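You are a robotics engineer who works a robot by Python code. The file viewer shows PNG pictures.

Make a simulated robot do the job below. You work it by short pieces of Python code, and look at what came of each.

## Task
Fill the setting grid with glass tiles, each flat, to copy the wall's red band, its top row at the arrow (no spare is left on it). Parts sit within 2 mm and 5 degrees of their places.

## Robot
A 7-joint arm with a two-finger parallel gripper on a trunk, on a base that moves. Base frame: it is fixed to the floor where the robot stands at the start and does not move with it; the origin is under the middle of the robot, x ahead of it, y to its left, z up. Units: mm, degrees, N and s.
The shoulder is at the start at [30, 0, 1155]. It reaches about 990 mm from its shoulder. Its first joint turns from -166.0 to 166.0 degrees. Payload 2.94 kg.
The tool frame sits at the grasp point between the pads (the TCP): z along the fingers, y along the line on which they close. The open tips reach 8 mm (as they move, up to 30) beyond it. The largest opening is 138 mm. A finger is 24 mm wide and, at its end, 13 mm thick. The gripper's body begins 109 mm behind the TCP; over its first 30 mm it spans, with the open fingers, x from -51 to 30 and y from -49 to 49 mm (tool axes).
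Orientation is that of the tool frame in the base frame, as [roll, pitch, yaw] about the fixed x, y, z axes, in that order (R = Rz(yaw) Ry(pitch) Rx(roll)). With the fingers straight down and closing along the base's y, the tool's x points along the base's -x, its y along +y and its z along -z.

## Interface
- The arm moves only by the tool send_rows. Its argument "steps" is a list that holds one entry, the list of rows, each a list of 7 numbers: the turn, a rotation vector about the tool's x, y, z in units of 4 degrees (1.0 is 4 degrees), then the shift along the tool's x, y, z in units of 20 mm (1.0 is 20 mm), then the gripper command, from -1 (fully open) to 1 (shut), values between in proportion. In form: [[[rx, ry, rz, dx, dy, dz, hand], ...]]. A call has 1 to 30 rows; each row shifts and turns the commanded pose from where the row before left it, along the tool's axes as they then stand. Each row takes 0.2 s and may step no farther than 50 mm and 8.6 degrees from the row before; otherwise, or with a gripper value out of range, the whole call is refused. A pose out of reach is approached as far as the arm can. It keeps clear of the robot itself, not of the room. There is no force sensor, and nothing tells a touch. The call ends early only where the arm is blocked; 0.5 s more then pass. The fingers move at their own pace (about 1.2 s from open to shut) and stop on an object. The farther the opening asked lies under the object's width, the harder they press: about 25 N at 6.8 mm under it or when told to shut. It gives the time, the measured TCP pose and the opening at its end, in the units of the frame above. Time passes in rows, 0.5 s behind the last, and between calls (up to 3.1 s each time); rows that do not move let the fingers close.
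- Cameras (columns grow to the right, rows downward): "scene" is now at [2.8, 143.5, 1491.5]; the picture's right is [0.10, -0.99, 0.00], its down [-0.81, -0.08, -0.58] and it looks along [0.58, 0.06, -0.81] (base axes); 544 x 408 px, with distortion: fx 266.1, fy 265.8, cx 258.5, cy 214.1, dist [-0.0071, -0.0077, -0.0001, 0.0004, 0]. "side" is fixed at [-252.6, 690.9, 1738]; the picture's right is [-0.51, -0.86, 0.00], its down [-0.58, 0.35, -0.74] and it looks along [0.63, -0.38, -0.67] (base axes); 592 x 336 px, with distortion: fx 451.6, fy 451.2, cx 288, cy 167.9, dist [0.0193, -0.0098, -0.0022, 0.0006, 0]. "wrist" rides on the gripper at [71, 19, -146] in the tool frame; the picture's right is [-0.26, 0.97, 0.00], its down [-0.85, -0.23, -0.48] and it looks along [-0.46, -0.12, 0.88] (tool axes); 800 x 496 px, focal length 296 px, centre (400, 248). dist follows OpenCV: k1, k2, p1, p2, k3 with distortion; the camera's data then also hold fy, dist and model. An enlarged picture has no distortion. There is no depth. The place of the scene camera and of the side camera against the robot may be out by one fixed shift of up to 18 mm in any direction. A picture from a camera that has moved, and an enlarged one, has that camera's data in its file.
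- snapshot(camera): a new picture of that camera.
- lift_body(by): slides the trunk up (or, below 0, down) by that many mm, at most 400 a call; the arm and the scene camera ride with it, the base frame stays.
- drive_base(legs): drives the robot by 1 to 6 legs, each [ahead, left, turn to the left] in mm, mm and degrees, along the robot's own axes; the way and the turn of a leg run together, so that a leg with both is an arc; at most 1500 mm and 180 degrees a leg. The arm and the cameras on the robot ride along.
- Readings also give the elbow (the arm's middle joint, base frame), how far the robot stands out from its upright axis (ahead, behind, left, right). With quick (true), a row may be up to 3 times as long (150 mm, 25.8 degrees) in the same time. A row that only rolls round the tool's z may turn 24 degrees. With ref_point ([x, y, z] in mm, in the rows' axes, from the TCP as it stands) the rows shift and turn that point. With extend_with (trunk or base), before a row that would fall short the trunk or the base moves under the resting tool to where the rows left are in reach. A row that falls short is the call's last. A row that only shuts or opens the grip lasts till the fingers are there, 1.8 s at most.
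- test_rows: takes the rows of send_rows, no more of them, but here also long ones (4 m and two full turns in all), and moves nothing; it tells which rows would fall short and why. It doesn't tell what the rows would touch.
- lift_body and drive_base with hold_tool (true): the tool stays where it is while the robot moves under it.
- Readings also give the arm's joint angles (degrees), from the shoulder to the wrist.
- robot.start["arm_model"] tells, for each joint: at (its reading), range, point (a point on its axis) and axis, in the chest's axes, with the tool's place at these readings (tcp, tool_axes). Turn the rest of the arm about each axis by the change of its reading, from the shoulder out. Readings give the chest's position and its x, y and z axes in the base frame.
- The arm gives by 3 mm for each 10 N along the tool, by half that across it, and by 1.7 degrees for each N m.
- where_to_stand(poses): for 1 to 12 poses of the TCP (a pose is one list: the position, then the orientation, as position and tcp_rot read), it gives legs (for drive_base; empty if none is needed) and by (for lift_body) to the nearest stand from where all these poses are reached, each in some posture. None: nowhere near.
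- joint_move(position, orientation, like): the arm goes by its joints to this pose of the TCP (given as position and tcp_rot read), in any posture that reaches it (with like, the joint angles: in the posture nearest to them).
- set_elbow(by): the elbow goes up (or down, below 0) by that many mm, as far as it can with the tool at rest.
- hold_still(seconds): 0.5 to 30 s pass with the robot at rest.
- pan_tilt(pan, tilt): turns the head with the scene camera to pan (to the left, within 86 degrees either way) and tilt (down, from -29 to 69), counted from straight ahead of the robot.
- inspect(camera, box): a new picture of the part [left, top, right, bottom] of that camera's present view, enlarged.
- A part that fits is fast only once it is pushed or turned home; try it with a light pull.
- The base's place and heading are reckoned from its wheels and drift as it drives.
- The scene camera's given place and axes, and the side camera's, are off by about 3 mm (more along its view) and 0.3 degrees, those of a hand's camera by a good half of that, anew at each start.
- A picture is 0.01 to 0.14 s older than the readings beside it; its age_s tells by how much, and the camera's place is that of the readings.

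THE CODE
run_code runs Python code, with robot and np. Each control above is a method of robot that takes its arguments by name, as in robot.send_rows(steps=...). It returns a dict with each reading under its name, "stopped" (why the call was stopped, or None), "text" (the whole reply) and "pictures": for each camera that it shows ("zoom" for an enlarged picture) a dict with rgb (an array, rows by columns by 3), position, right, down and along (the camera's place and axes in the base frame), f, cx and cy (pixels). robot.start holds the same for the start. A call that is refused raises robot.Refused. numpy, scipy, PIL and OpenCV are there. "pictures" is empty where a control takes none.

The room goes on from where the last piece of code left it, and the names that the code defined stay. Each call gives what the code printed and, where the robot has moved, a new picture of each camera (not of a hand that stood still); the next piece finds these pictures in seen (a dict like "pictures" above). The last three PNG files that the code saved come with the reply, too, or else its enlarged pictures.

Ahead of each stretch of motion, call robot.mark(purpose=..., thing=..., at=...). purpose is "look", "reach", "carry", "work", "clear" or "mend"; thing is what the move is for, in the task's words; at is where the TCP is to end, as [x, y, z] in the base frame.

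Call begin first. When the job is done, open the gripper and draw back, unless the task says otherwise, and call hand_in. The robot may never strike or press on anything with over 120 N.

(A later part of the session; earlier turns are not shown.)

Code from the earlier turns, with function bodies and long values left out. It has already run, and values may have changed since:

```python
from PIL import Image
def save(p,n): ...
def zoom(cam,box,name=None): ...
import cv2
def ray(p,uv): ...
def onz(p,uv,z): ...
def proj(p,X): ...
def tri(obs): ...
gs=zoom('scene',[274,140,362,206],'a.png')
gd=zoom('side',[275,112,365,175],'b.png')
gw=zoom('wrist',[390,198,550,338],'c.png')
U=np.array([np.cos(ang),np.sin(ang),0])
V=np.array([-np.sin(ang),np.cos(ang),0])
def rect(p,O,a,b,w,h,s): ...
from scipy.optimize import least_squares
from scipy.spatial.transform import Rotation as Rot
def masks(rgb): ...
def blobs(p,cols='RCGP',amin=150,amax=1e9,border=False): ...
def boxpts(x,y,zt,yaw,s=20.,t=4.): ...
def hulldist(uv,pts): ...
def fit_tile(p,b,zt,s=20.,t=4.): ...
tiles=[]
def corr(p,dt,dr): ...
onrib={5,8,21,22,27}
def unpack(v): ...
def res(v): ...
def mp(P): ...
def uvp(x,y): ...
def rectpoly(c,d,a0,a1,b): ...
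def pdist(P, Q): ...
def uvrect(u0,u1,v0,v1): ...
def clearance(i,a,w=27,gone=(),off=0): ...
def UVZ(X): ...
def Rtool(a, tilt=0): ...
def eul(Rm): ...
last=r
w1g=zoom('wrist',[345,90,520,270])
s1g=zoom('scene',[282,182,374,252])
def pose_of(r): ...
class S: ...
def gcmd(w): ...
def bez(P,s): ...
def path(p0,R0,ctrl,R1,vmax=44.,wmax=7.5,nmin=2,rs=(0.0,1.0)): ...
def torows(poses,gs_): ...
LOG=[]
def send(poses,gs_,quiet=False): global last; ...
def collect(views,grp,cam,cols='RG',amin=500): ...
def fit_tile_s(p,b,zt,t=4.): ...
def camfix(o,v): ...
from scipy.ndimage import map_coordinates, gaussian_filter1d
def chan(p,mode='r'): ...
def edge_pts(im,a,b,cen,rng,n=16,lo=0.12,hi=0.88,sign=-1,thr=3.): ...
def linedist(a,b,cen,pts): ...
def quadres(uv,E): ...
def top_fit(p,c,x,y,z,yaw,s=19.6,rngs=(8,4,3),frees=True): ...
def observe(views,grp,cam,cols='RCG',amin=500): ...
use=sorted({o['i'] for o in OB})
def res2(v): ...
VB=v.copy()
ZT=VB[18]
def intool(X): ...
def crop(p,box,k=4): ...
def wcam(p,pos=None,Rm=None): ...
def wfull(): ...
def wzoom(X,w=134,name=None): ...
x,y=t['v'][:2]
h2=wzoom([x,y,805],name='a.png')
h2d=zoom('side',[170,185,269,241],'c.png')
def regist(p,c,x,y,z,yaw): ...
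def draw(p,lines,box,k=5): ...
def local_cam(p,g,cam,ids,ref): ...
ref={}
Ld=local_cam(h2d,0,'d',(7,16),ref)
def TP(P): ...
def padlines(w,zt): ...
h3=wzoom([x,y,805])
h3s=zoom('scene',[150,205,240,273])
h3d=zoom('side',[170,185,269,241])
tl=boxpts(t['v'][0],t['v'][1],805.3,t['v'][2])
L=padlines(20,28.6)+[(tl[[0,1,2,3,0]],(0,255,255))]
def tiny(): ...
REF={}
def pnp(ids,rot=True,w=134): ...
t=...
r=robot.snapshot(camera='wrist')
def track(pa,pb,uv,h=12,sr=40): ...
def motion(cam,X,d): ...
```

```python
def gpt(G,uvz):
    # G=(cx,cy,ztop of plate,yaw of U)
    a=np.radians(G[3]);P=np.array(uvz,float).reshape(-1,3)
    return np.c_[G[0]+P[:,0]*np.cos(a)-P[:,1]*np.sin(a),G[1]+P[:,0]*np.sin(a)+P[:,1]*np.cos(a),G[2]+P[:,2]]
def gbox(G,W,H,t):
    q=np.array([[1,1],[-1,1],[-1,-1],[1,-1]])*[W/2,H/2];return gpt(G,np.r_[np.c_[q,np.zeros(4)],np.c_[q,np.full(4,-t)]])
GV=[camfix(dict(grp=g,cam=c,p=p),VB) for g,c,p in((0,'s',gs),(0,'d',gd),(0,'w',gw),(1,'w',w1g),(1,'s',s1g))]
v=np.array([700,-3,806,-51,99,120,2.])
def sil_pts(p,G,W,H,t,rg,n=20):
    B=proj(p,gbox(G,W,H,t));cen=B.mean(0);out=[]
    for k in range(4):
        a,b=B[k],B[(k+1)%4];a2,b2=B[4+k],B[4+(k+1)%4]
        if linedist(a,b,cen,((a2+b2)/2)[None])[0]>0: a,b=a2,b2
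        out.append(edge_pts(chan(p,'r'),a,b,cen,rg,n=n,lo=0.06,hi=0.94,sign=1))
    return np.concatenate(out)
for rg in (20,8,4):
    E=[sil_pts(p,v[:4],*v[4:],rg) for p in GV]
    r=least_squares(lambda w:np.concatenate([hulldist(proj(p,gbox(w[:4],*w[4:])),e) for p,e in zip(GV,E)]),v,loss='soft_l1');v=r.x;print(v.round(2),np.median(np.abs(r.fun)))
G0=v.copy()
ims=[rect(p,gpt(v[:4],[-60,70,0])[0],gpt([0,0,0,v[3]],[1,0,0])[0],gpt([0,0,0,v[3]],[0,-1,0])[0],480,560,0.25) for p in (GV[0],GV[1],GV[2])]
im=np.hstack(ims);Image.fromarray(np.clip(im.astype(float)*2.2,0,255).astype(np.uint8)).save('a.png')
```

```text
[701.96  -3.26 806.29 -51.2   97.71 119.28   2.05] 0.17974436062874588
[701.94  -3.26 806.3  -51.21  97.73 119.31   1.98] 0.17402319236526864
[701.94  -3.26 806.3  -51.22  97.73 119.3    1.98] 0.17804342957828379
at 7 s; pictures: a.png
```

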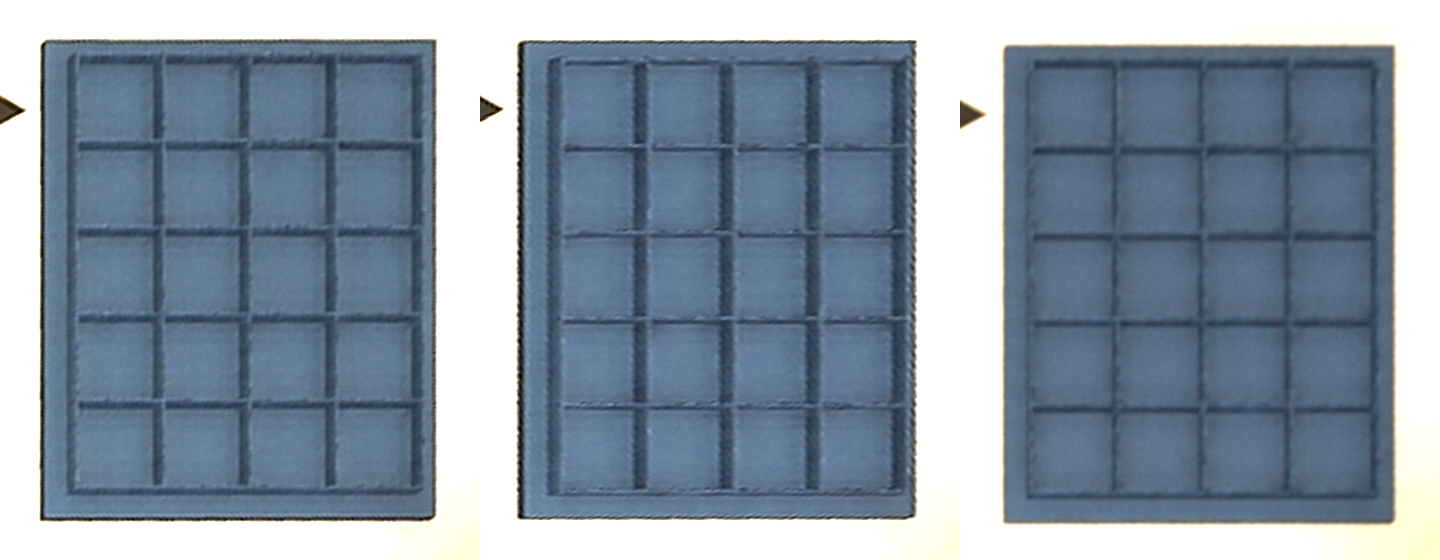

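```python
G=np.array([G0[0]-3.1,G0[1],G0[2]+0.9,G0[3]]);PITCH=21.6
def cell(G,r,c,dz=0): return gpt(G,[(c-1.5)*PITCH,(2-r)*PITCH,dz])[0]
tgt=cell(G,0,0,31+12)
robot.mark(purpose='carry',thing='red glass tile',at=tgt.tolist())
P=path(S.p,S.R,[S.p+[0,0,90],tgt+[0,0,70],tgt],Rtool(G[3]+180),rs=(0.1,0.85))
r=send(P,S.g);print(r['text'])
g1=wzoom(cell(G,2,1.5),330,'a.png');g1b=wzoom(TP([5,0,30]),134,'b.png')
```

```text
t 10.5 n 14 cmd [712.22  49.06 850.2 ] err [ 1.78  0.04 -1.  ] [-0.14  0.02  0.12] open 19.5 stopped None
time: 10.5
position: [714.0, 49.1, 849.2]
tcp_rot: [-179.9, -0.1, -141.1]
opening: 19.5
joint angles: [14.7, 45.8, 21.9, 102.3, -26.7, 37.1, -16.2]
elbow: [488.7, -27.0, 1382.6]
joints allow a turn about the tool's z of: [260.0, -180.0]
trunk travel left (down, up): [-375.0, 79.0]
robot x, y, heading: [183.9, 35.3, -0.3]
stands out: [580.0, 283.0, 283.0, 283.0]
chest position: [184.9, 33.4, 1154.1]
chest axes: [[1.0, -0.0029, 0.0], [0.0029, 1.0, 0.0], [0.0, 0.0, 1.0]]
head pan, tilt: [5.8, 54.4]
at 11 s; pictures: scene, wrist, side, a.png, b.png
```

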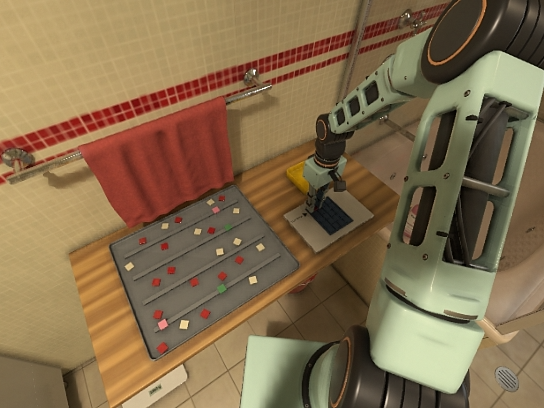

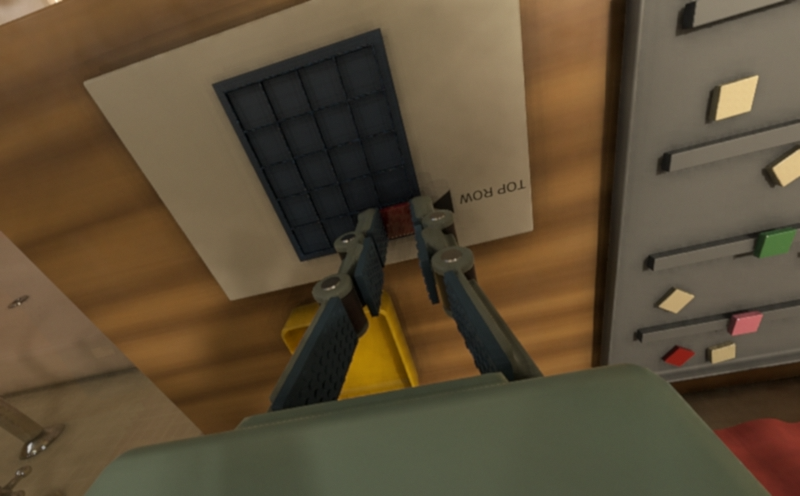

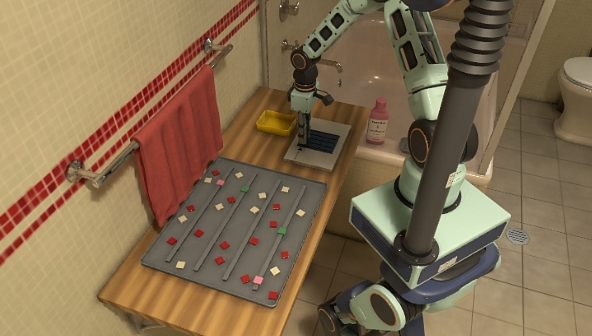

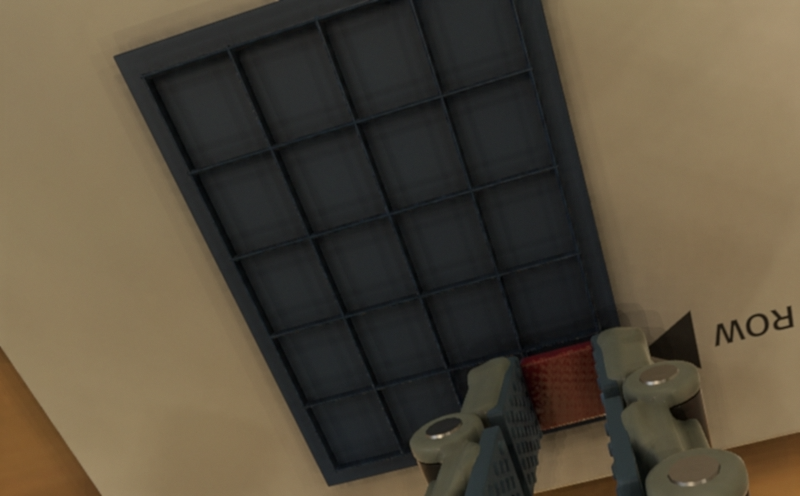

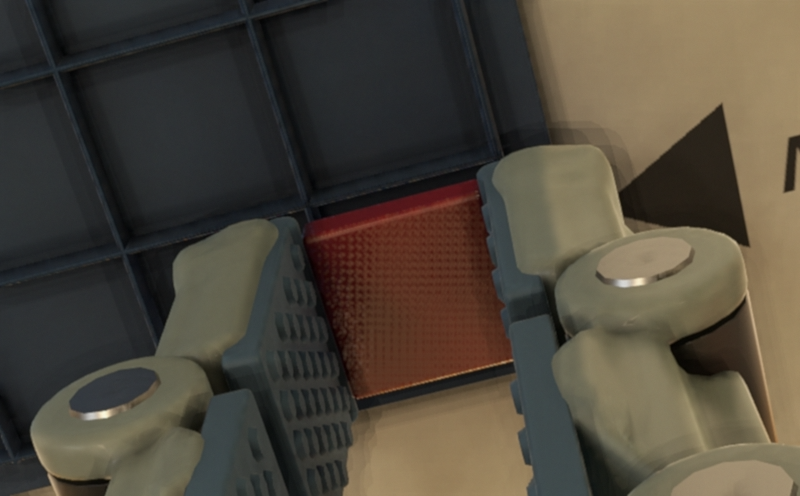

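```python
GW,GH,GT=97.73,119.3,2.0
def occl_mask(p,w=20):
    # fingers + hand as seen from the wrist camera
    m=np.zeros(p['rgb'].shape[:2],np.uint8)
    for s in(1,-1):
        for (x0,y0,y1,z0,z1) in((14,w/2-1,w/2+16,0,32),(19,w/2-1,w/2+25,-45,12),(16,w/2-1,w/2+30,-110,-25)):
            B=np.array([[a*x0,s*b,c] for a in(1,-1) for b in(y0,y1) for c in(z0,z1)])
            cv2.fillConvexPoly(m,cv2.convexHull(proj(p,TP(B)).astype(np.int32)),1)
    B=np.array([[a*16,b*12,c] for a in(1,-1) for b in(1,-1) for c in(24,33)]);cv2.fillConvexPoly(m,cv2.convexHull(proj(p,TP(B)).astype(np.int32)),1)
    return m
def grid_views(G,w=200):
    return [wzoom(gpt(G,[a*30,b*42,0])[0],w) for a in(1,-1) for b in(1,-1)]
def grid_fit(G,views,free='xyzw',op=20,rgs=(16,5,3),dims=False):
    ms=[occl_mask(p,op) for p in views];v=np.r_[G,0,0,GW,GH]
    def cams_(w): return [corr(p,np.zeros(3),np.r_[w[4:6],0]) for p in views] if 't' in free else views
    for rg in rgs:
        E=[]
        for p,m in zip(cams_(v),ms):
            e=sil_pts(p,v[:4],v[6],v[7],GT,rg,n=50)
            if len(e): e=e[m[np.clip(e[:,1].astype(int),0,495),np.clip(e[:,0].astype(int),0,799)]==0]
            E.append(e)
        def f(w):
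            pr=np.r_[(w[2]-G[2])*(0.01 if 'z' in free else 1e3),w[4:6]*(1 if 't' in free else 1e3),(w[6:]-[GW,GH])*(0.01 if dims else 1e3)]
            return np.concatenate([hulldist(proj(p,gbox(w[:4],w[6],w[7],GT)),e) for p,e in zip(cams_(w),E) if len(e)]+[pr])
        r=least_squares(f,v,loss='cauchy',f_scale=0.6);v=r.x
    return v,np.median(np.abs(r.fun)),[len(e) for e in E]
gv=grid_views(G)
print(G)
for fr,d in(('xyzw',False),('xyzwt',False),('xywt',True)): 
    a=grid_fit(G,gv,fr,dims=d);print(fr,a[0].round(2),a[1:])
G1=grid_fit(G,gv)[0][:4]
def bright(im,k=3.): return np.clip(im.astype(float)*k,0,255).astype(np.uint8)
za=wzoom(gpt(G1,[-21,-35,0])[0],134);zb=wzoom(gpt(G1,[25,15,0])[0],134)
def gridlines(G,z,off=0,P=None):
    P=P or PITCH;L=[]
    for k in range(5): L.append((gpt(G,[[(k-2)*P+off,-2.5*P,z],[(k-2)*P+off,2.5*P,z]]),(0,255,0)))
    for k in range(6): L.append((gpt(G,[[-2*P,(k-2.5)*P+off,z],[2*P,(k-2.5)*P+off,z]]),(0,255,0)))
    return L
Image.fromarray(np.vstack([np.hstack([bright(z['rgb']),draw(dict(z,rgb=bright(z['rgb'])),gridlines(G1,2),(0,0,800,496),1)]) for z in(za,zb)])).save('a.png')
```

```text
[698.83740268  -3.25565979 807.19536082 -51.21504404]
xyzw [698.69  -1.9  807.43 -51.36   0.    -0.    97.73 119.3 ] (np.float64(0.08215934815862624), [25, 43, 12, 46])
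xyzwt [ 6.8877e+02 -9.8200e+00  8.0741e+02 -5.1330e+01 -5.0000e-02  6.0000e-02
  9.7730e+01  1.1930e+02] (np.float64(0.05446584677069666), [22, 25, 11, 29])
xywt [ 6.9818e+02 -1.6800e+00  8.0720e+02 -5.1340e+01  7.0000e-02  1.4000e-01
  9.7710e+01  1.1930e+02] (np.float64(0.05547937661030744), [25, 43, 11, 46])
at 11 s; pictures: a.png
```

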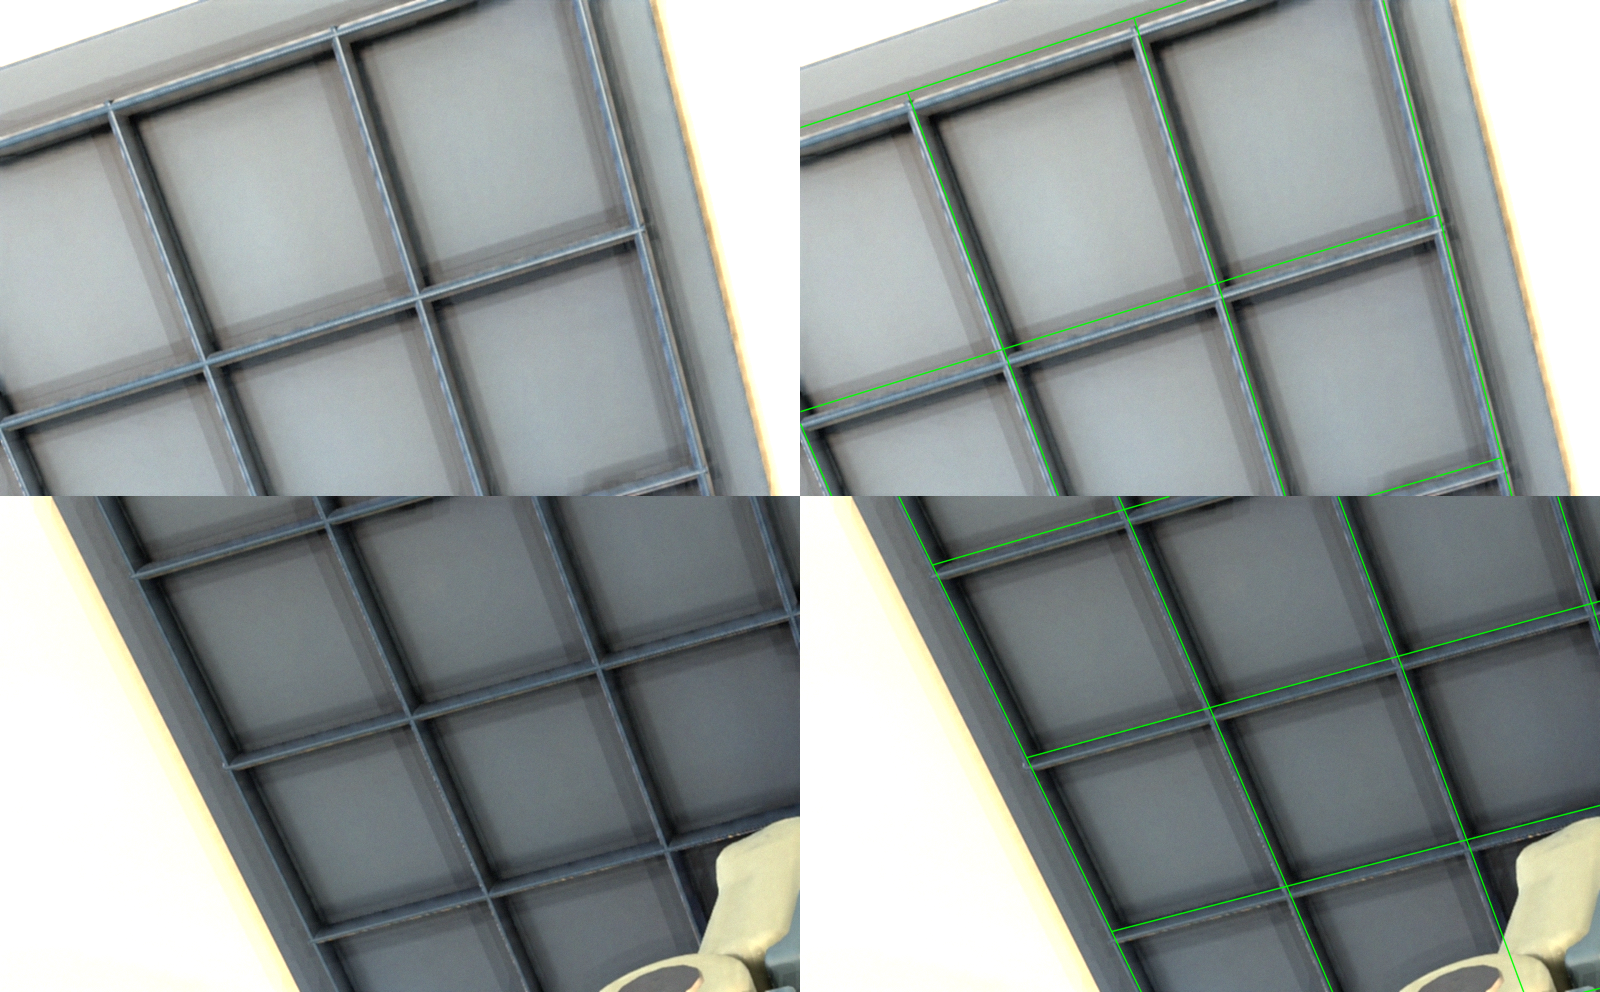

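```python
ims=[]
for p in gv:
    m=occl_mask(p);e=sil_pts(p,G1,GW,GH,GT,4,n=50);B=gbox(G1,GW,GH,GT)
    im=draw(dict(p,rgb=bright(p['rgb'],1.5)),[(B[[0,1,2,3,0]],(0,255,0))],(0,0,800,496),1)
    im[m>0]//=2
    for q in e: cv2.circle(im,tuple(q.astype(int).tolist()),3,(255,0,0))
    ims.append(im)
Image.fromarray(np.vstack([np.hstack(ims[:2]),np.hstack(ims[2:])])).save('a.png')
def ing(G,X):
    a=np.radians(G[3]);d=np.array(X).reshape(-1,3)-G[:3];return np.c_[d[:,0]*np.cos(a)+d[:,1]*np.sin(a),-d[:,0]*np.sin(a)+d[:,1]*np.cos(a),d[:,2]]
for p,pts in((za,[(111,108),(336,34),(206,366),(420,297),(640,230),(702,471),(3,426)]),(zb,[(327,25),(135,80),(412,221),(598,169),(227,270),(487,398),(666,351),(315,444)])):
    print(ing(G1,onz(p,pts,G1[2]+2))[:,:2].round(2))
```

```text
[[  0.18 -52.76]
 [-21.37 -52.77]
 [  0.33 -30.93]
 [-21.42 -31.19]
 [-42.97 -31.15]
 [-42.92  -9.56]
 [ 21.43 -31.12]]
[[21.79 -9.61]
 [43.45 -9.65]
 [21.76 11.88]
 [ 0.31 11.74]
 [43.56 11.74]
 [21.92 33.36]
 [ 0.34 33.26]
 [43.26 33.55]]
at 11 s; pictures: a.png
```

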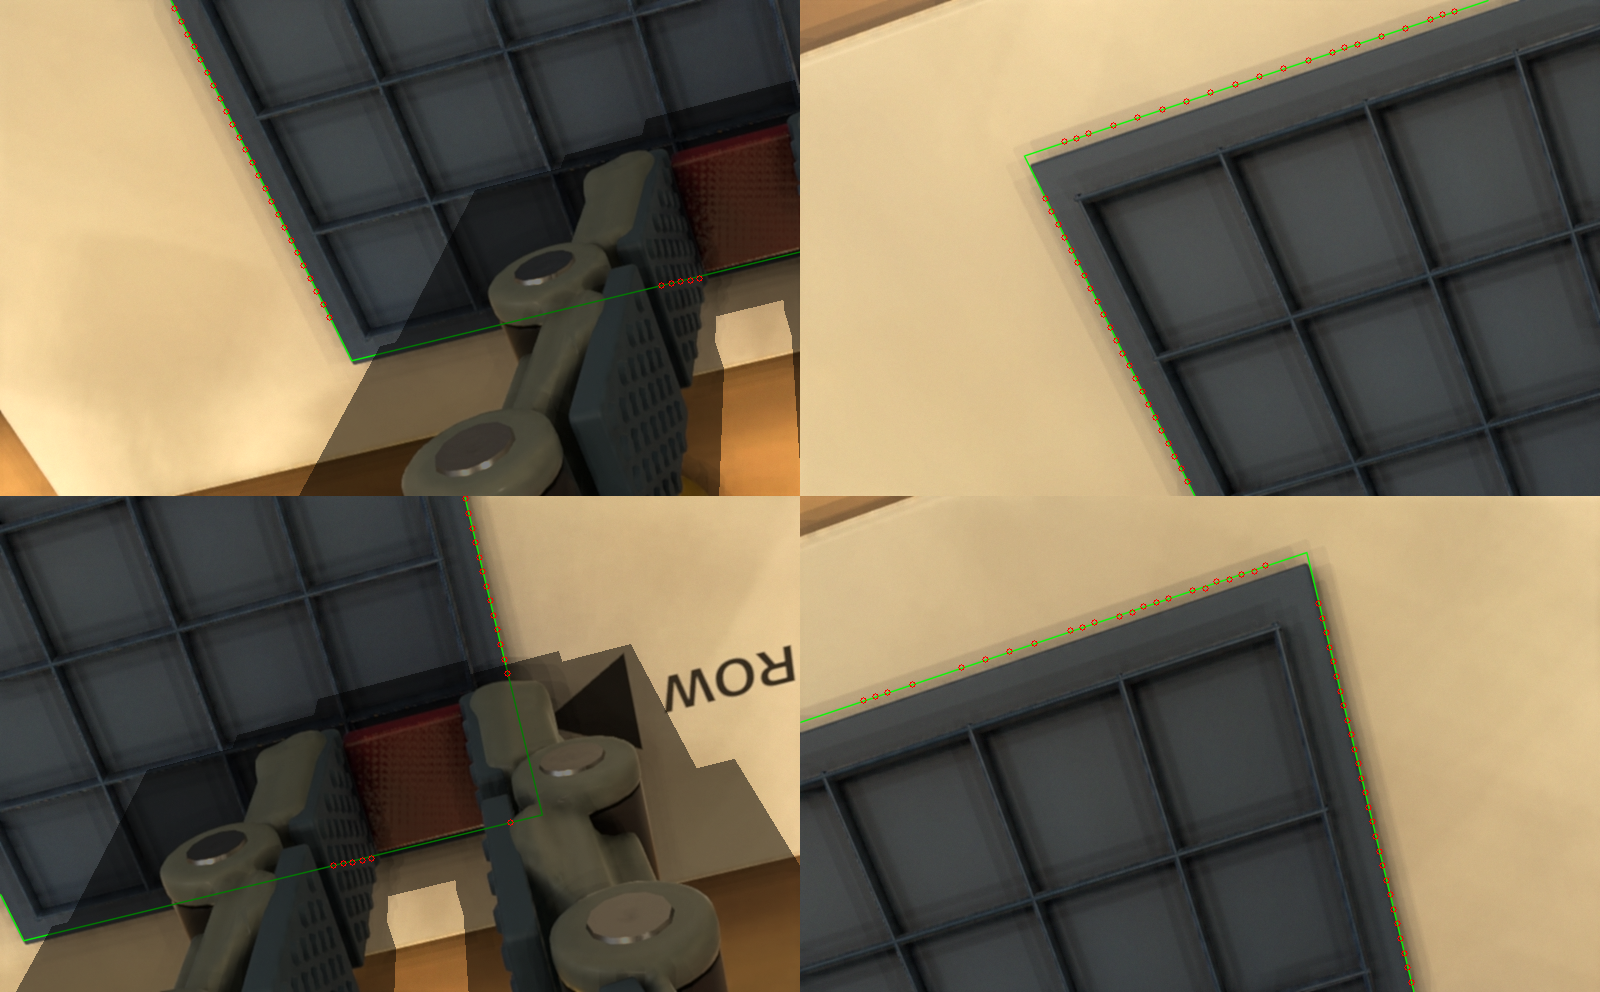

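```python
def sil_pts(p,G,W,H,t,rg,n=20,thr=9):
    B=proj(p,gbox(G,W,H,t));cen=B.mean(0);out=[]
    for k in range(4):
        a,b=B[k],B[(k+1)%4];a2,b2=B[4+k],B[4+(k+1)%4]
        if linedist(a,b,cen,((a2+b2)/2)[None])[0]>0: a,b=a2,b2
        out.append(edge_pts(chan(p,'r'),a,b,cen,rg,n=n,lo=0.03,hi=0.97,sign=1,thr=thr))
    return np.concatenate(out)
def grid_fit(G,views,free='xyzw',op=20,rgs=(30,12,4,4),dims=False,ms=None):
    ms=ms or [occl_mask(p,op) for p in views];v=np.r_[G,0,0,GW,GH]
    def cams_(w): return [corr(p,np.zeros(3),np.r_[w[4:6],0]) for p in views] if 't' in free else views
    for rg in rgs:
        E=[]
        for p,m in zip(cams_(v),ms):
            e=sil_pts(p,v[:4],v[6],v[7],GT,rg,n=50)
            if len(e): e=e[m[np.clip(e[:,1].astype(int),0,495),np.clip(e[:,0].astype(int),0,799)]==0]
            E.append(e)
        def f(w):
            pr=np.r_[(w[2]-G[2])*(0.01 if 'z' in free else 30),w[4:6]*(1 if 't' in free else 100),(w[6:]-[GW,GH])*(0.01 if dims else 100)]
            return np.concatenate([hulldist(proj(p,gbox(w[:4],w[6],w[7],GT)),e) for p,e in zip(cams_(w),E) if len(e)]+[pr])
        r=least_squares(f,v,loss='soft_l1',f_scale=0.5 if rg<10 else 5);v=r.x
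    return v,np.round([np.median(np.abs(r.fun)),np.percentile(np.abs(r.fun),95)],2),[len(e) for e in E]
for fr,d in(('xyzw',False),('xyzwt',False),('xyw',True)): 
    a=grid_fit(G,gv,fr,dims=d);print(fr,a[0].round(2),a[1:])
G1=grid_fit(G,gv)[0][:4]
XP=((za,[(111,108),(336,34),(206,366),(420,297),(640,230),(702,471),(3,426)]),(zb,[(327,25),(135,80),(412,221),(598,169),(227,270),(487,398),(666,351),(315,444)]))
def f(w):
    q=np.concatenate([ing(G1,onz(p,pts,G1[2]+w[0]))[:,:2] for p,pts in XP]);idx=np.c_[np.round(q[:,0]/21.6),np.round(q[:,1]/21.6-0.5)+0.5]
    return np.r_[(q-idx*w[1]-w[2:4]).ravel(),w[2:4]*3]
r=least_squares(f,[2,21.6,0,0]);print(r.x.round(2),r.fun.std())
```

```text
xyzw [699.55  -1.2  807.43 -51.33   0.    -0.    97.73 119.3 ] (array([0.1 , 0.29]), [26, 59, 13, 64])
xyzwt [ 7.0001e+02 -2.0200e+00  8.0789e+02 -5.1350e+01 -2.5000e-01 -1.3000e-01
  9.7730e+01  1.1930e+02] (array([0.05, 0.14]), [26, 59, 13, 64])
xyw [699.59  -1.25 807.2  -51.33   0.     0.    97.86 119.38] (array([0.09, 0.27]), [26, 59, 13, 64])
[ 2.63 21.48  0.04 -0.06] 0.13541304032014692
at 11 s; pictures: none, as the robot has not moved
```

```python
PITCH=21.52
def profile_x(p,z,ys=np.linspace(-7,3,21),xs=np.arange(-16,16,0.05)):
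    P=np.array([[x,y,z] for x in xs for y in ys]);uv=proj(p,TP(P))-0.5
    return xs,np.array([map_coordinates(p['rgb'][...,k].astype(float),[uv[:,1],uv[:,0]],order=1).reshape(len(xs),len(ys)).mean(1) for k in range(3)]).T
xs,pr=profile_x(g1b,26.85)
for a,b in((-12,-8.5),(8,12.5)):
    for x_,c in list(zip(xs,pr))[::3]:
        if a<=x_<=b: print(round(x_,2),c.round(0),end=' | ')
    print()
def toolrect(p,z,s=0.05,ext=20):
    n=int(2*ext/s);return rect(p,TP([ext,-ext,z]),S.R[:,1],-S.R[:,0],n,n,s)
def ticks(im,s=0.05,ext=20):
    im=im.copy()
    for t_ in(-10,10):
        k=int((ext+t_)/s)
        for j in range(0,im.shape[0],16): im[k,j:j+5]=(0,255,0);im[j:j+5,k]=(0,255,0)
    return im
Image.fromarray(ticks(bright(toolrect(g1b,26.85),2))).save('a.png')
```

```text
-11.95 [110.  92.  66.] | -11.8 [107.  89.  64.] | -11.65 [103.  86.  62.] | -11.5 [98. 82. 59.] | -11.35 [90. 75. 53.] | -11.2 [84. 70. 49.] | -11.05 [83. 69. 49.] | -10.9 [82. 69. 50.] | -10.75 [79. 68. 52.] | -10.6 [60. 53. 44.] | -10.45 [36. 34. 31.] | -10.3 [30. 30. 30.] | -10.15 [30. 31. 32.] | -10.0 [30. 31. 32.] | -9.85 [28. 29. 30.] | -9.7 [24. 25. 26.] | -9.55 [24. 23. 22.] | -9.4 [34. 26. 19.] | -9.25 [79. 57. 38.] | -9.1 [128.  90.  62.] | -8.95 [122.  75.  48.] | -8.8 [103.  55.  34.] | -8.65 [99. 53. 35.] | 
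8.0 [87. 39. 28.] | 8.15 [88. 40. 29.] | 8.3 [89. 40. 29.] | 8.45 [88. 39. 28.] | 8.6 [88. 38. 27.] | 8.75 [89. 39. 28.] | 8.9 [89. 39. 28.] | 9.05 [89. 38. 27.] | 9.2 [90. 38. 27.] | 9.35 [93. 40. 29.] | 9.5 [101.  47.  36.] | 9.65 [114.  58.  45.] | 9.8 [123.  65.  50.] | 9.95 [123.  61.  48.] | 10.1 [110.  44.  35.] | 10.25 [101.  34.  29.] | 10.4 [92. 28. 27.] | 10.55 [84. 23. 25.] | 10.7 [82. 22. 25.] | 10.85 [81. 22. 25.] | 11.0 [81. 22. 25.] | 11.15 [81. 22. 25.] | 11.3 [80. 22. 25.] | 11.45 [79. 23. 26.] | 11.6 [72. 25. 29.] | 11.75 [49. 22. 25.] | 11.9 [25. 16. 19.] | 12.05 [19. 18. 19.] | 12.2 [18. 18. 20.] | 12.35 [17. 18. 19.] |
at 11 s; pictures: a.png
```

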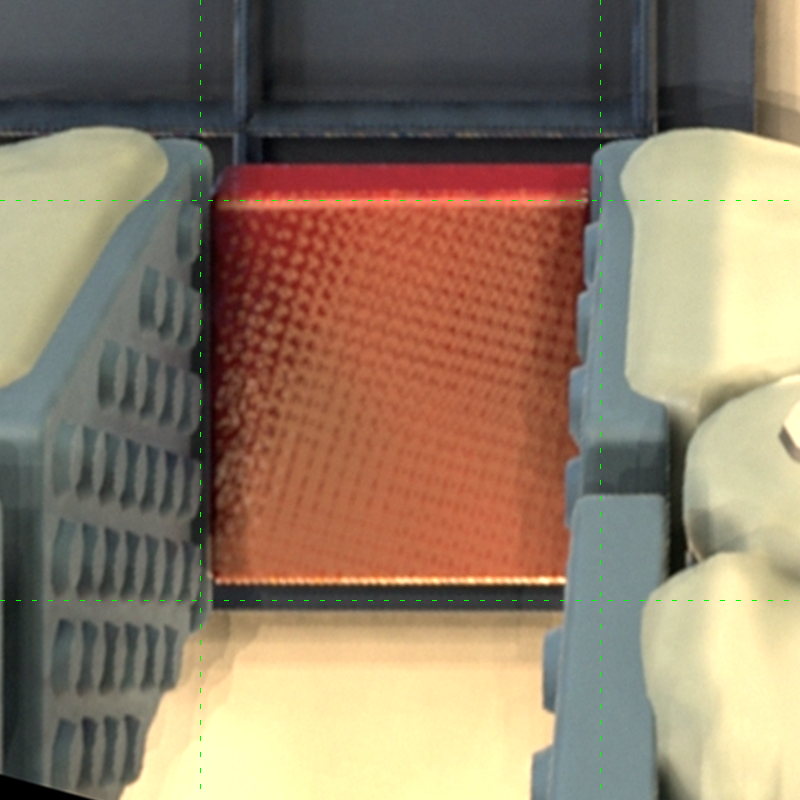

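```python
def grid_now(G,op=20,ret=False):
    views=grid_views(G);v,e,n=grid_fit(G,views,'xyzwt',op)
    Rm=Rot.from_rotvec(np.radians(np.r_[v[4:6],0])).inv();c=views[0]['position']
    def F(uvz): return c+Rm.apply(gpt(v[:4],uvz)-c)
    return dict(F=F,v=v,e=e,n=n,views=views)
def cuv(r,c,z=0): return [(c-1.5)*PITCH,(2-r)*PITCH,z]
a=grid_now(G1);print(a['v'].round(2),a['e'],a['F'](cuv(0,0)).round(2),cell(G1,0,0).round(2))
r=robot.hold_still(seconds=0.5);print(r['position'],r['tcp_rot'],r['joint angles'],r['chest position'])
a=grid_now(G1);print(a['v'].round(2),a['e'],a['F'](cuv(0,0)).round(2))
tiny()
```

```text
[ 7.0002e+02 -2.0000e+00  8.0790e+02 -5.1350e+01 -2.5000e-01 -1.4000e-01
  9.7730e+01  1.1930e+02] [0.05 0.15] [[713.02  50.9  807.86]] [712.98  50.89 807.43]
[713.8, 49.4, 849.4] [-179.9, -0.1, -141.1] [14.6, 45.8, 21.9, 102.3, -26.7, 37.2, -16.2] [184.9, 33.4, 1154.1]
[ 6.9993e+02 -2.1900e+00  8.0755e+02 -5.1340e+01 -2.1000e-01 -7.0000e-02
  9.7730e+01  1.1930e+02] [0.05 0.16] [[713.14  50.61 807.58]]
at 11 s; pictures: scene, wrist, side, z.png
```

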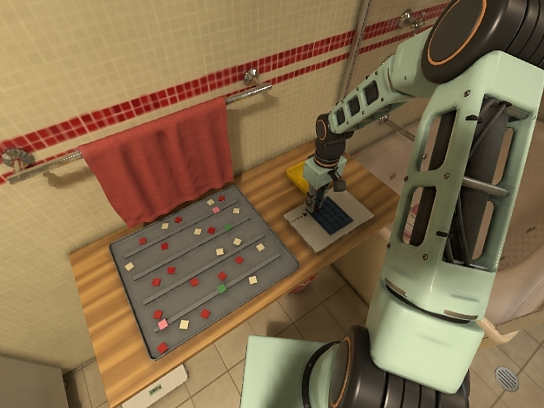

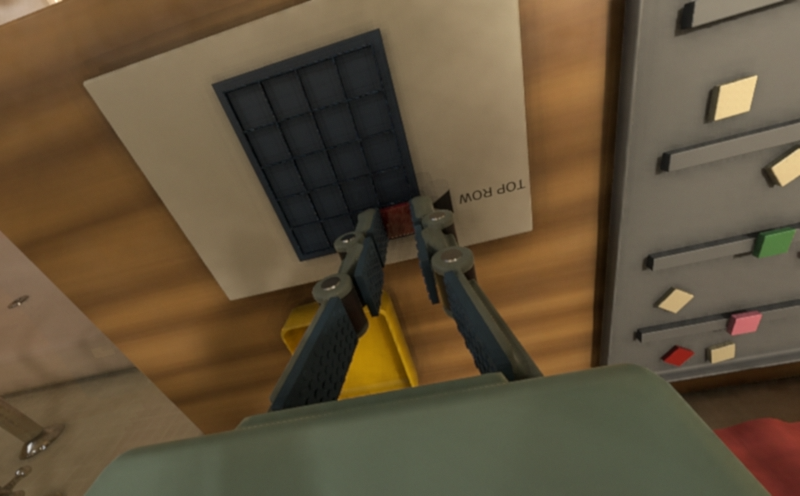

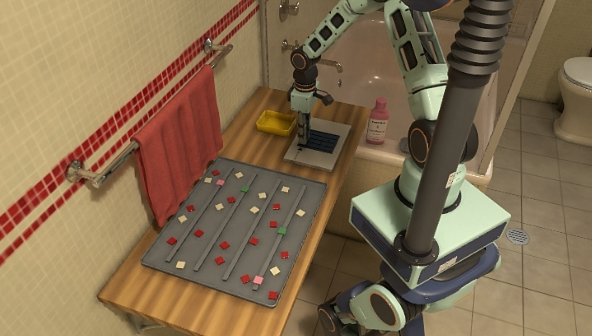

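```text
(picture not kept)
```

```python
HT=np.array([0.53,0.1,30.85])
def aim(a,r,c,h,HT):
    Q=a['F']([cuv(r,c,h),np.add(cuv(r,c,h),[10,0,0])]);d=Q[1]-Q[0];az=np.degrees(np.arctan2(d[1],d[0]))+180
    Rm=Rtool(az);return Q[0]-Rm@HT,Rm
def resid(a,r,c,HT):
    q=a['F'](cuv(r,c,0))[0];d=TP(HT)-q;return np.array([d@U,d@V,d[2]])
p1,R1=aim(a,0,0,3.6,HT)
robot.mark(purpose='carry',thing='red glass tile',at=p1.tolist())
P=path(S.p,S.R,[p1+[0,0,4],p1],R1,vmax=4.5);P.append(P[-1])
r=send(P,S.g)
a=grid_now(G1);print(a['v'].round(2),a['e'],a['F'](cuv(0,0)).round(2),'resid',resid(a,0,0,HT).round(2))
z=wzoom(TP([5,0,30]));Image.fromarray(ticks(bright(toolrect(z,26.85),2.5))).save('a.png')
zoom('side',[280,120,379,176],'b.png');
```

```text
t 11.7 n 3 cmd [713.62  50.85 842.03] err [-1.32  0.85 -1.13] [-0.13  0.16  0.24] open 19.5 stopped None
[ 6.9984e+02 -2.7900e+00  8.0698e+02 -5.1470e+01 -2.3000e-01  1.0000e-02
  9.7730e+01  1.1930e+02] [0.06 0.23] [[713.43  50.   807.1 ]] resid [-0.64  0.16  4.07]
at 12 s; pictures: scene, wrist, side, a.png, b.png
```

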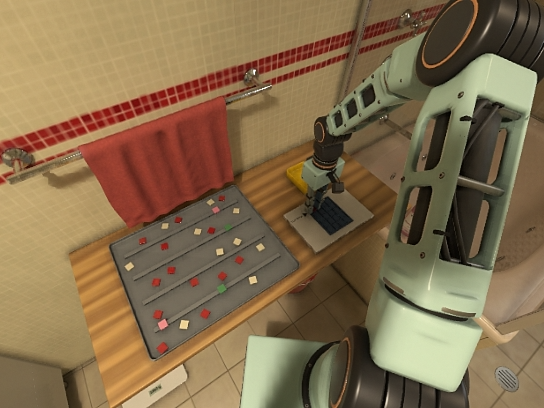

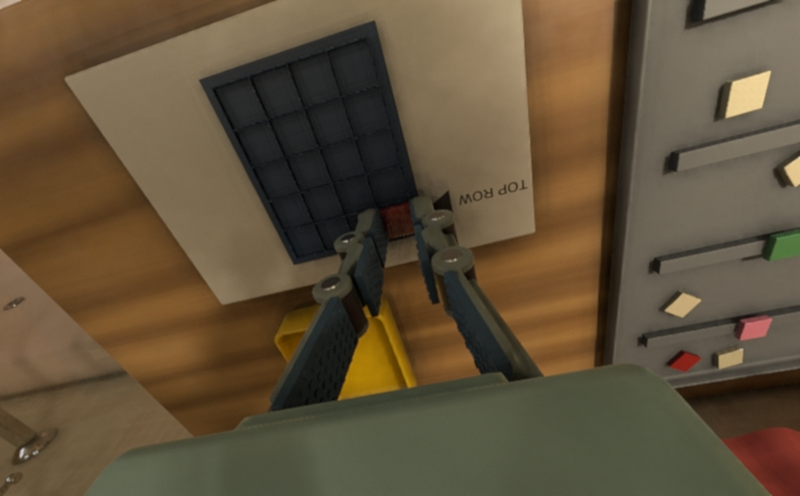

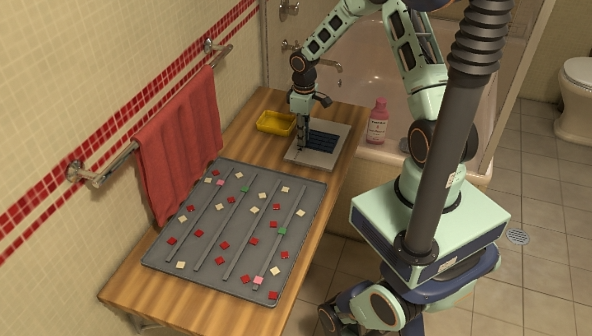

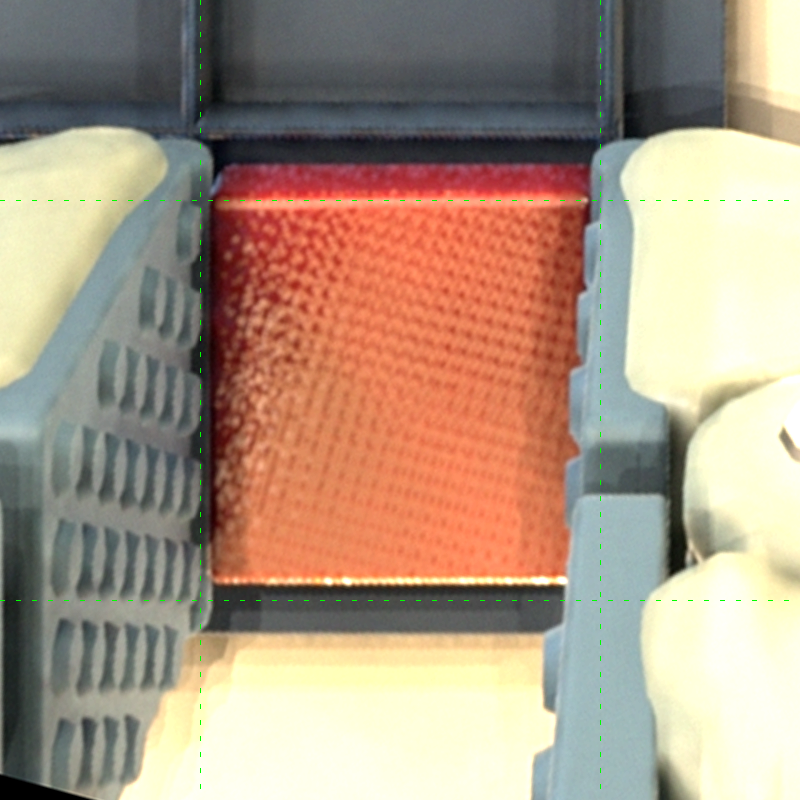

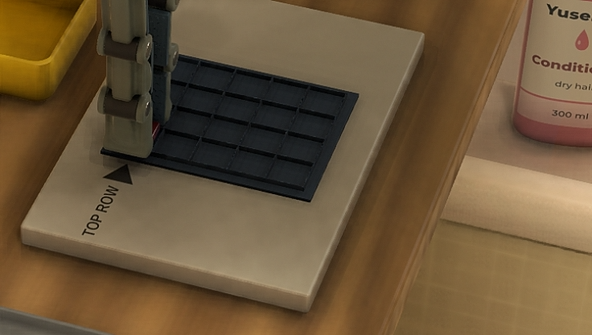

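```python
p1,R1=aim(a,0,0,0.7,HT);print(p1-S.p)
robot.mark(purpose='carry',thing='red glass tile',at=p1.tolist())
P=[(np.r_[p1[:2],S.p[2]-0.7],R1),(np.r_[p1[:2],(S.p[2]+p1[2])/2-0.3],R1),(p1,R1)]
r=send(P,S.g)
a=grid_now(G1);print(a['v'].round(2),a['e'],a['F'](cuv(0,0)).round(2),'resid',resid(a,0,0,HT).round(2))
z=wzoom(TP([5,0,30]));Image.fromarray(ticks(bright(toolrect(z,26.85),2.5))).save('a.png')
```

```text
[ 0.27824646 -0.60027583 -3.37424139]
t 12.5 n 3 cmd [713.9   50.24 838.65] err [-0.1   0.76  1.55] [-0.2   0.09 -0.03] open 19.5 stopped None
[ 7.0047e+02 -2.6000e+00  8.0567e+02 -5.1130e+01 -2.5000e-01 -1.1000e-01
  9.7730e+01  1.1930e+02] [0.05 0.21] [[713.38  50.31 805.66]] resid [ 0.28 -0.16  2.15]
at 13 s; pictures: scene, wrist, side, a.png
```

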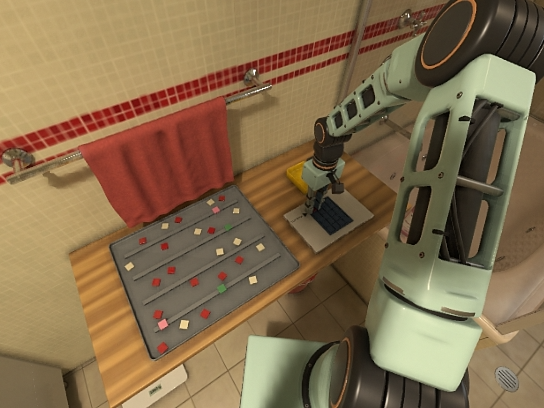

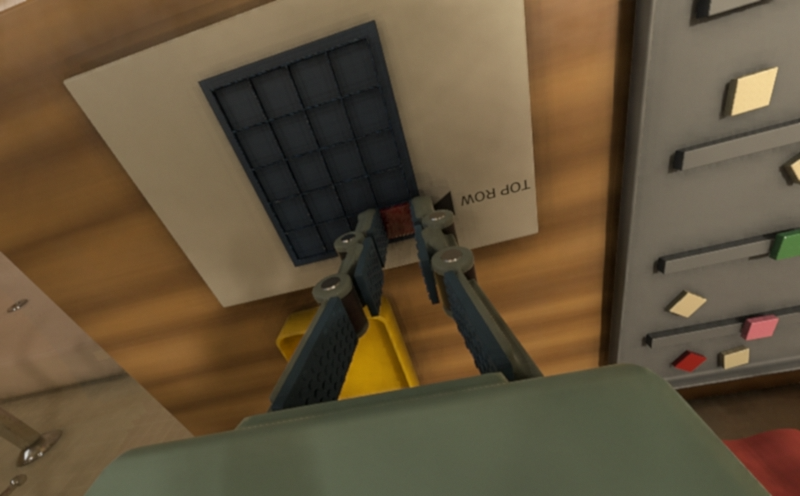

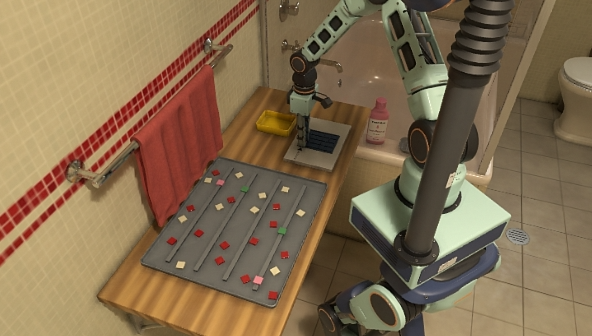

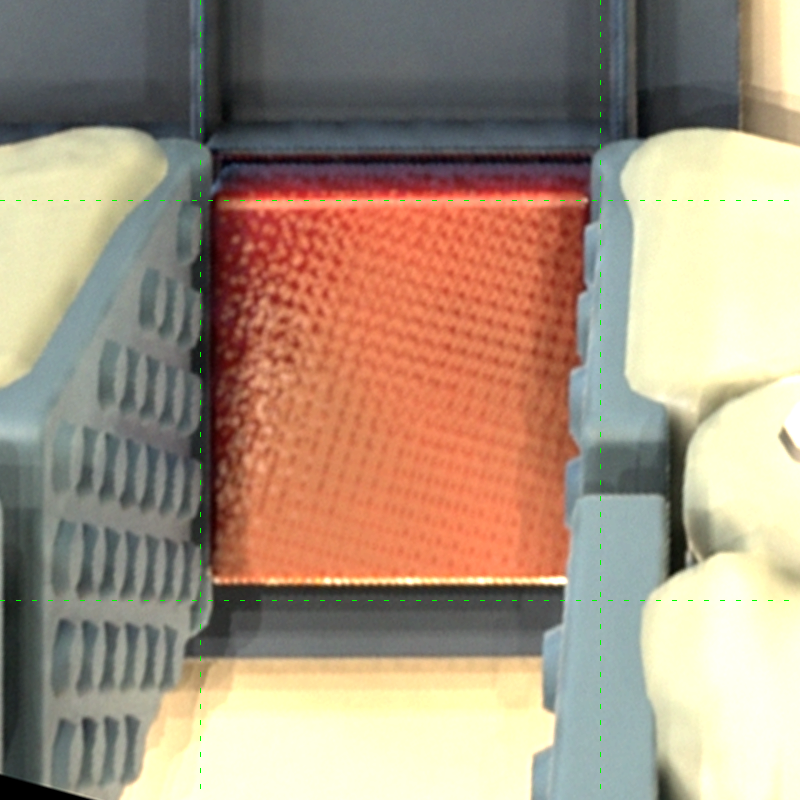

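```python
robot.mark(purpose='clear',thing='red glass tile',at=S.p.tolist())
r=send([(S.p,S.R)],gcmd(26))
a=grid_now(G1,26);print(a['v'].round(2),a['e'],a['F'](cuv(0,0)).round(2),'resid',resid(a,0,0,HT).round(2))
z=wzoom(TP([5,0,30]));Image.fromarray(ticks(bright(toolrect(z,26.85),2.5))).save('a.png')
zoom('scene',[280,180,370,248],'b.png');
```

```text
t 13.2 n 1 cmd [713.9   50.24 838.65] err [0.4  0.76 1.55] [-0.3  -0.11 -0.13] open 26.6 stopped None
[ 7.0005e+02 -2.8200e+00  8.0575e+02 -5.1100e+01 -3.3000e-01 -2.0000e-01
  9.7730e+01  1.1930e+02] [0.04 0.12] [[712.66  50.37 805.69]] resid [0.77 0.36 2.12]
at 13 s; pictures: scene, wrist, side, a.png, b.png
```

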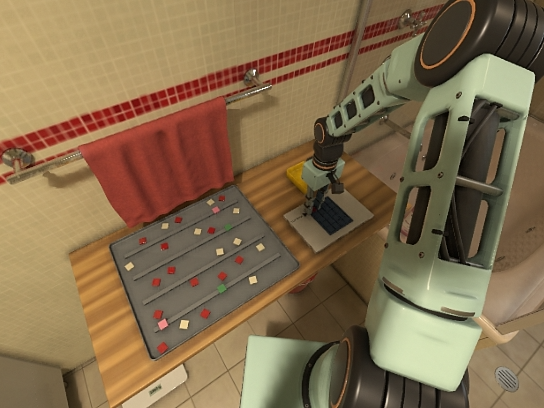

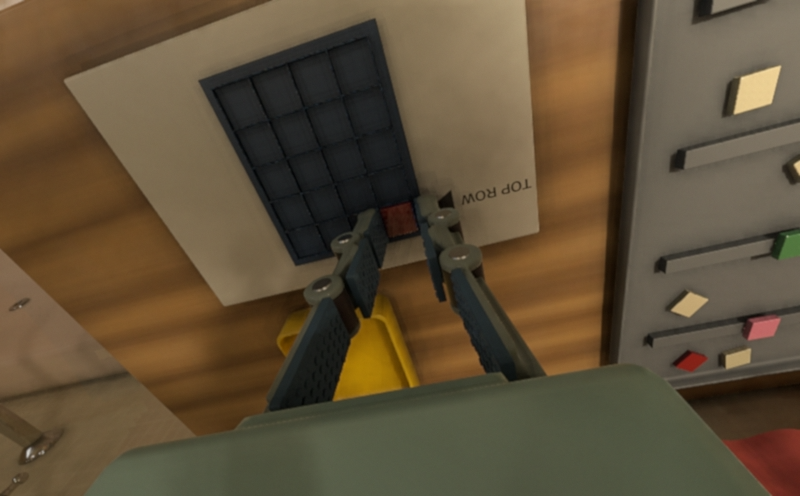

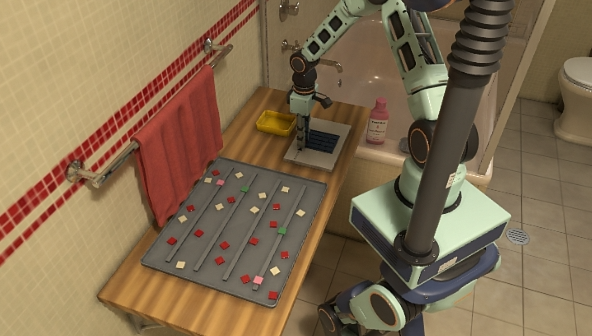

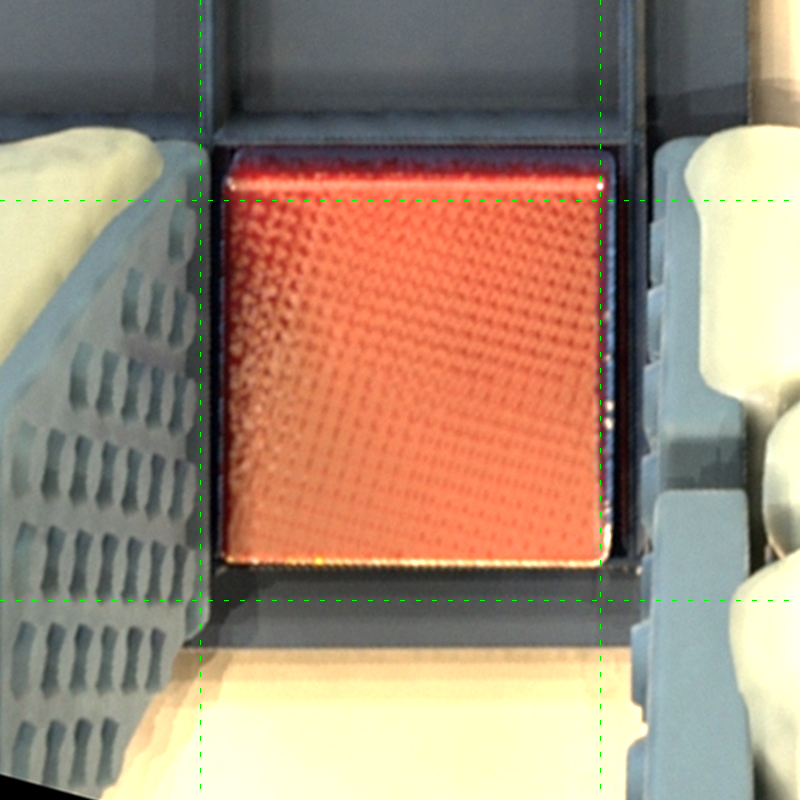

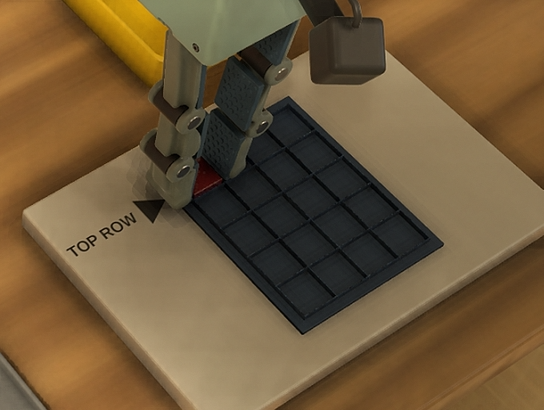

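```python
k1=z;k1s=zoom('scene',[280,180,370,248]);k1d=zoom('side',[280,120,379,176]);A1=a
def reg_grid(p,g,cam,G):
    q=camfix(dict(grp=g,cam=cam,p=p),VB);v=np.r_[G0[:4]]
    for rg in(8,4,3):
        e=sil_pts(q,v,GW,GH,GT,rg,n=40,thr=8)
        r=least_squares(lambda w:hulldist(proj(q,gbox([w[0],w[1],v[2],v[3]],GW,GH,GT)),e),v[:2],loss='cauchy',f_scale=0.3);v[:2]=r.x
    return q,v
qs,vs=reg_grid(k1s,1,'s',G);qd,vd=reg_grid(k1d,0,'d',G);print(vs,vd)
def sq(G,r,c,z,s=20): 
    u,v,_=cuv(r,c);return gpt(G,[[u+a*s/2,v+b*s/2,z] for a,b in((1,1),(-1,1),(-1,-1),(1,-1),(1,1))])
ims=[]
for q,v,box in((qs,vs,(150,120,290,240)),(qd,vd,(80,80,220,200))):
    q=dict(q,rgb=bright(q['rgb'],2));L=gridlines(v,2.55)[:1]+gridlines(v,2.55)[6:8]+gridlines(v,2.55)[2:4]+[(sq(v,0,0,4),(0,255,255))]
    ims.append(np.vstack([draw(q,[],box,5),draw(q,L,box,5)]))
Image.fromarray(np.hstack(ims)).save('a.png')
```

```text
[701.87830277  -3.13453841 806.29536082 -51.21504404] [701.77218683  -3.15135094 806.29536082 -51.21504404]
at 13 s; pictures: a.png
```

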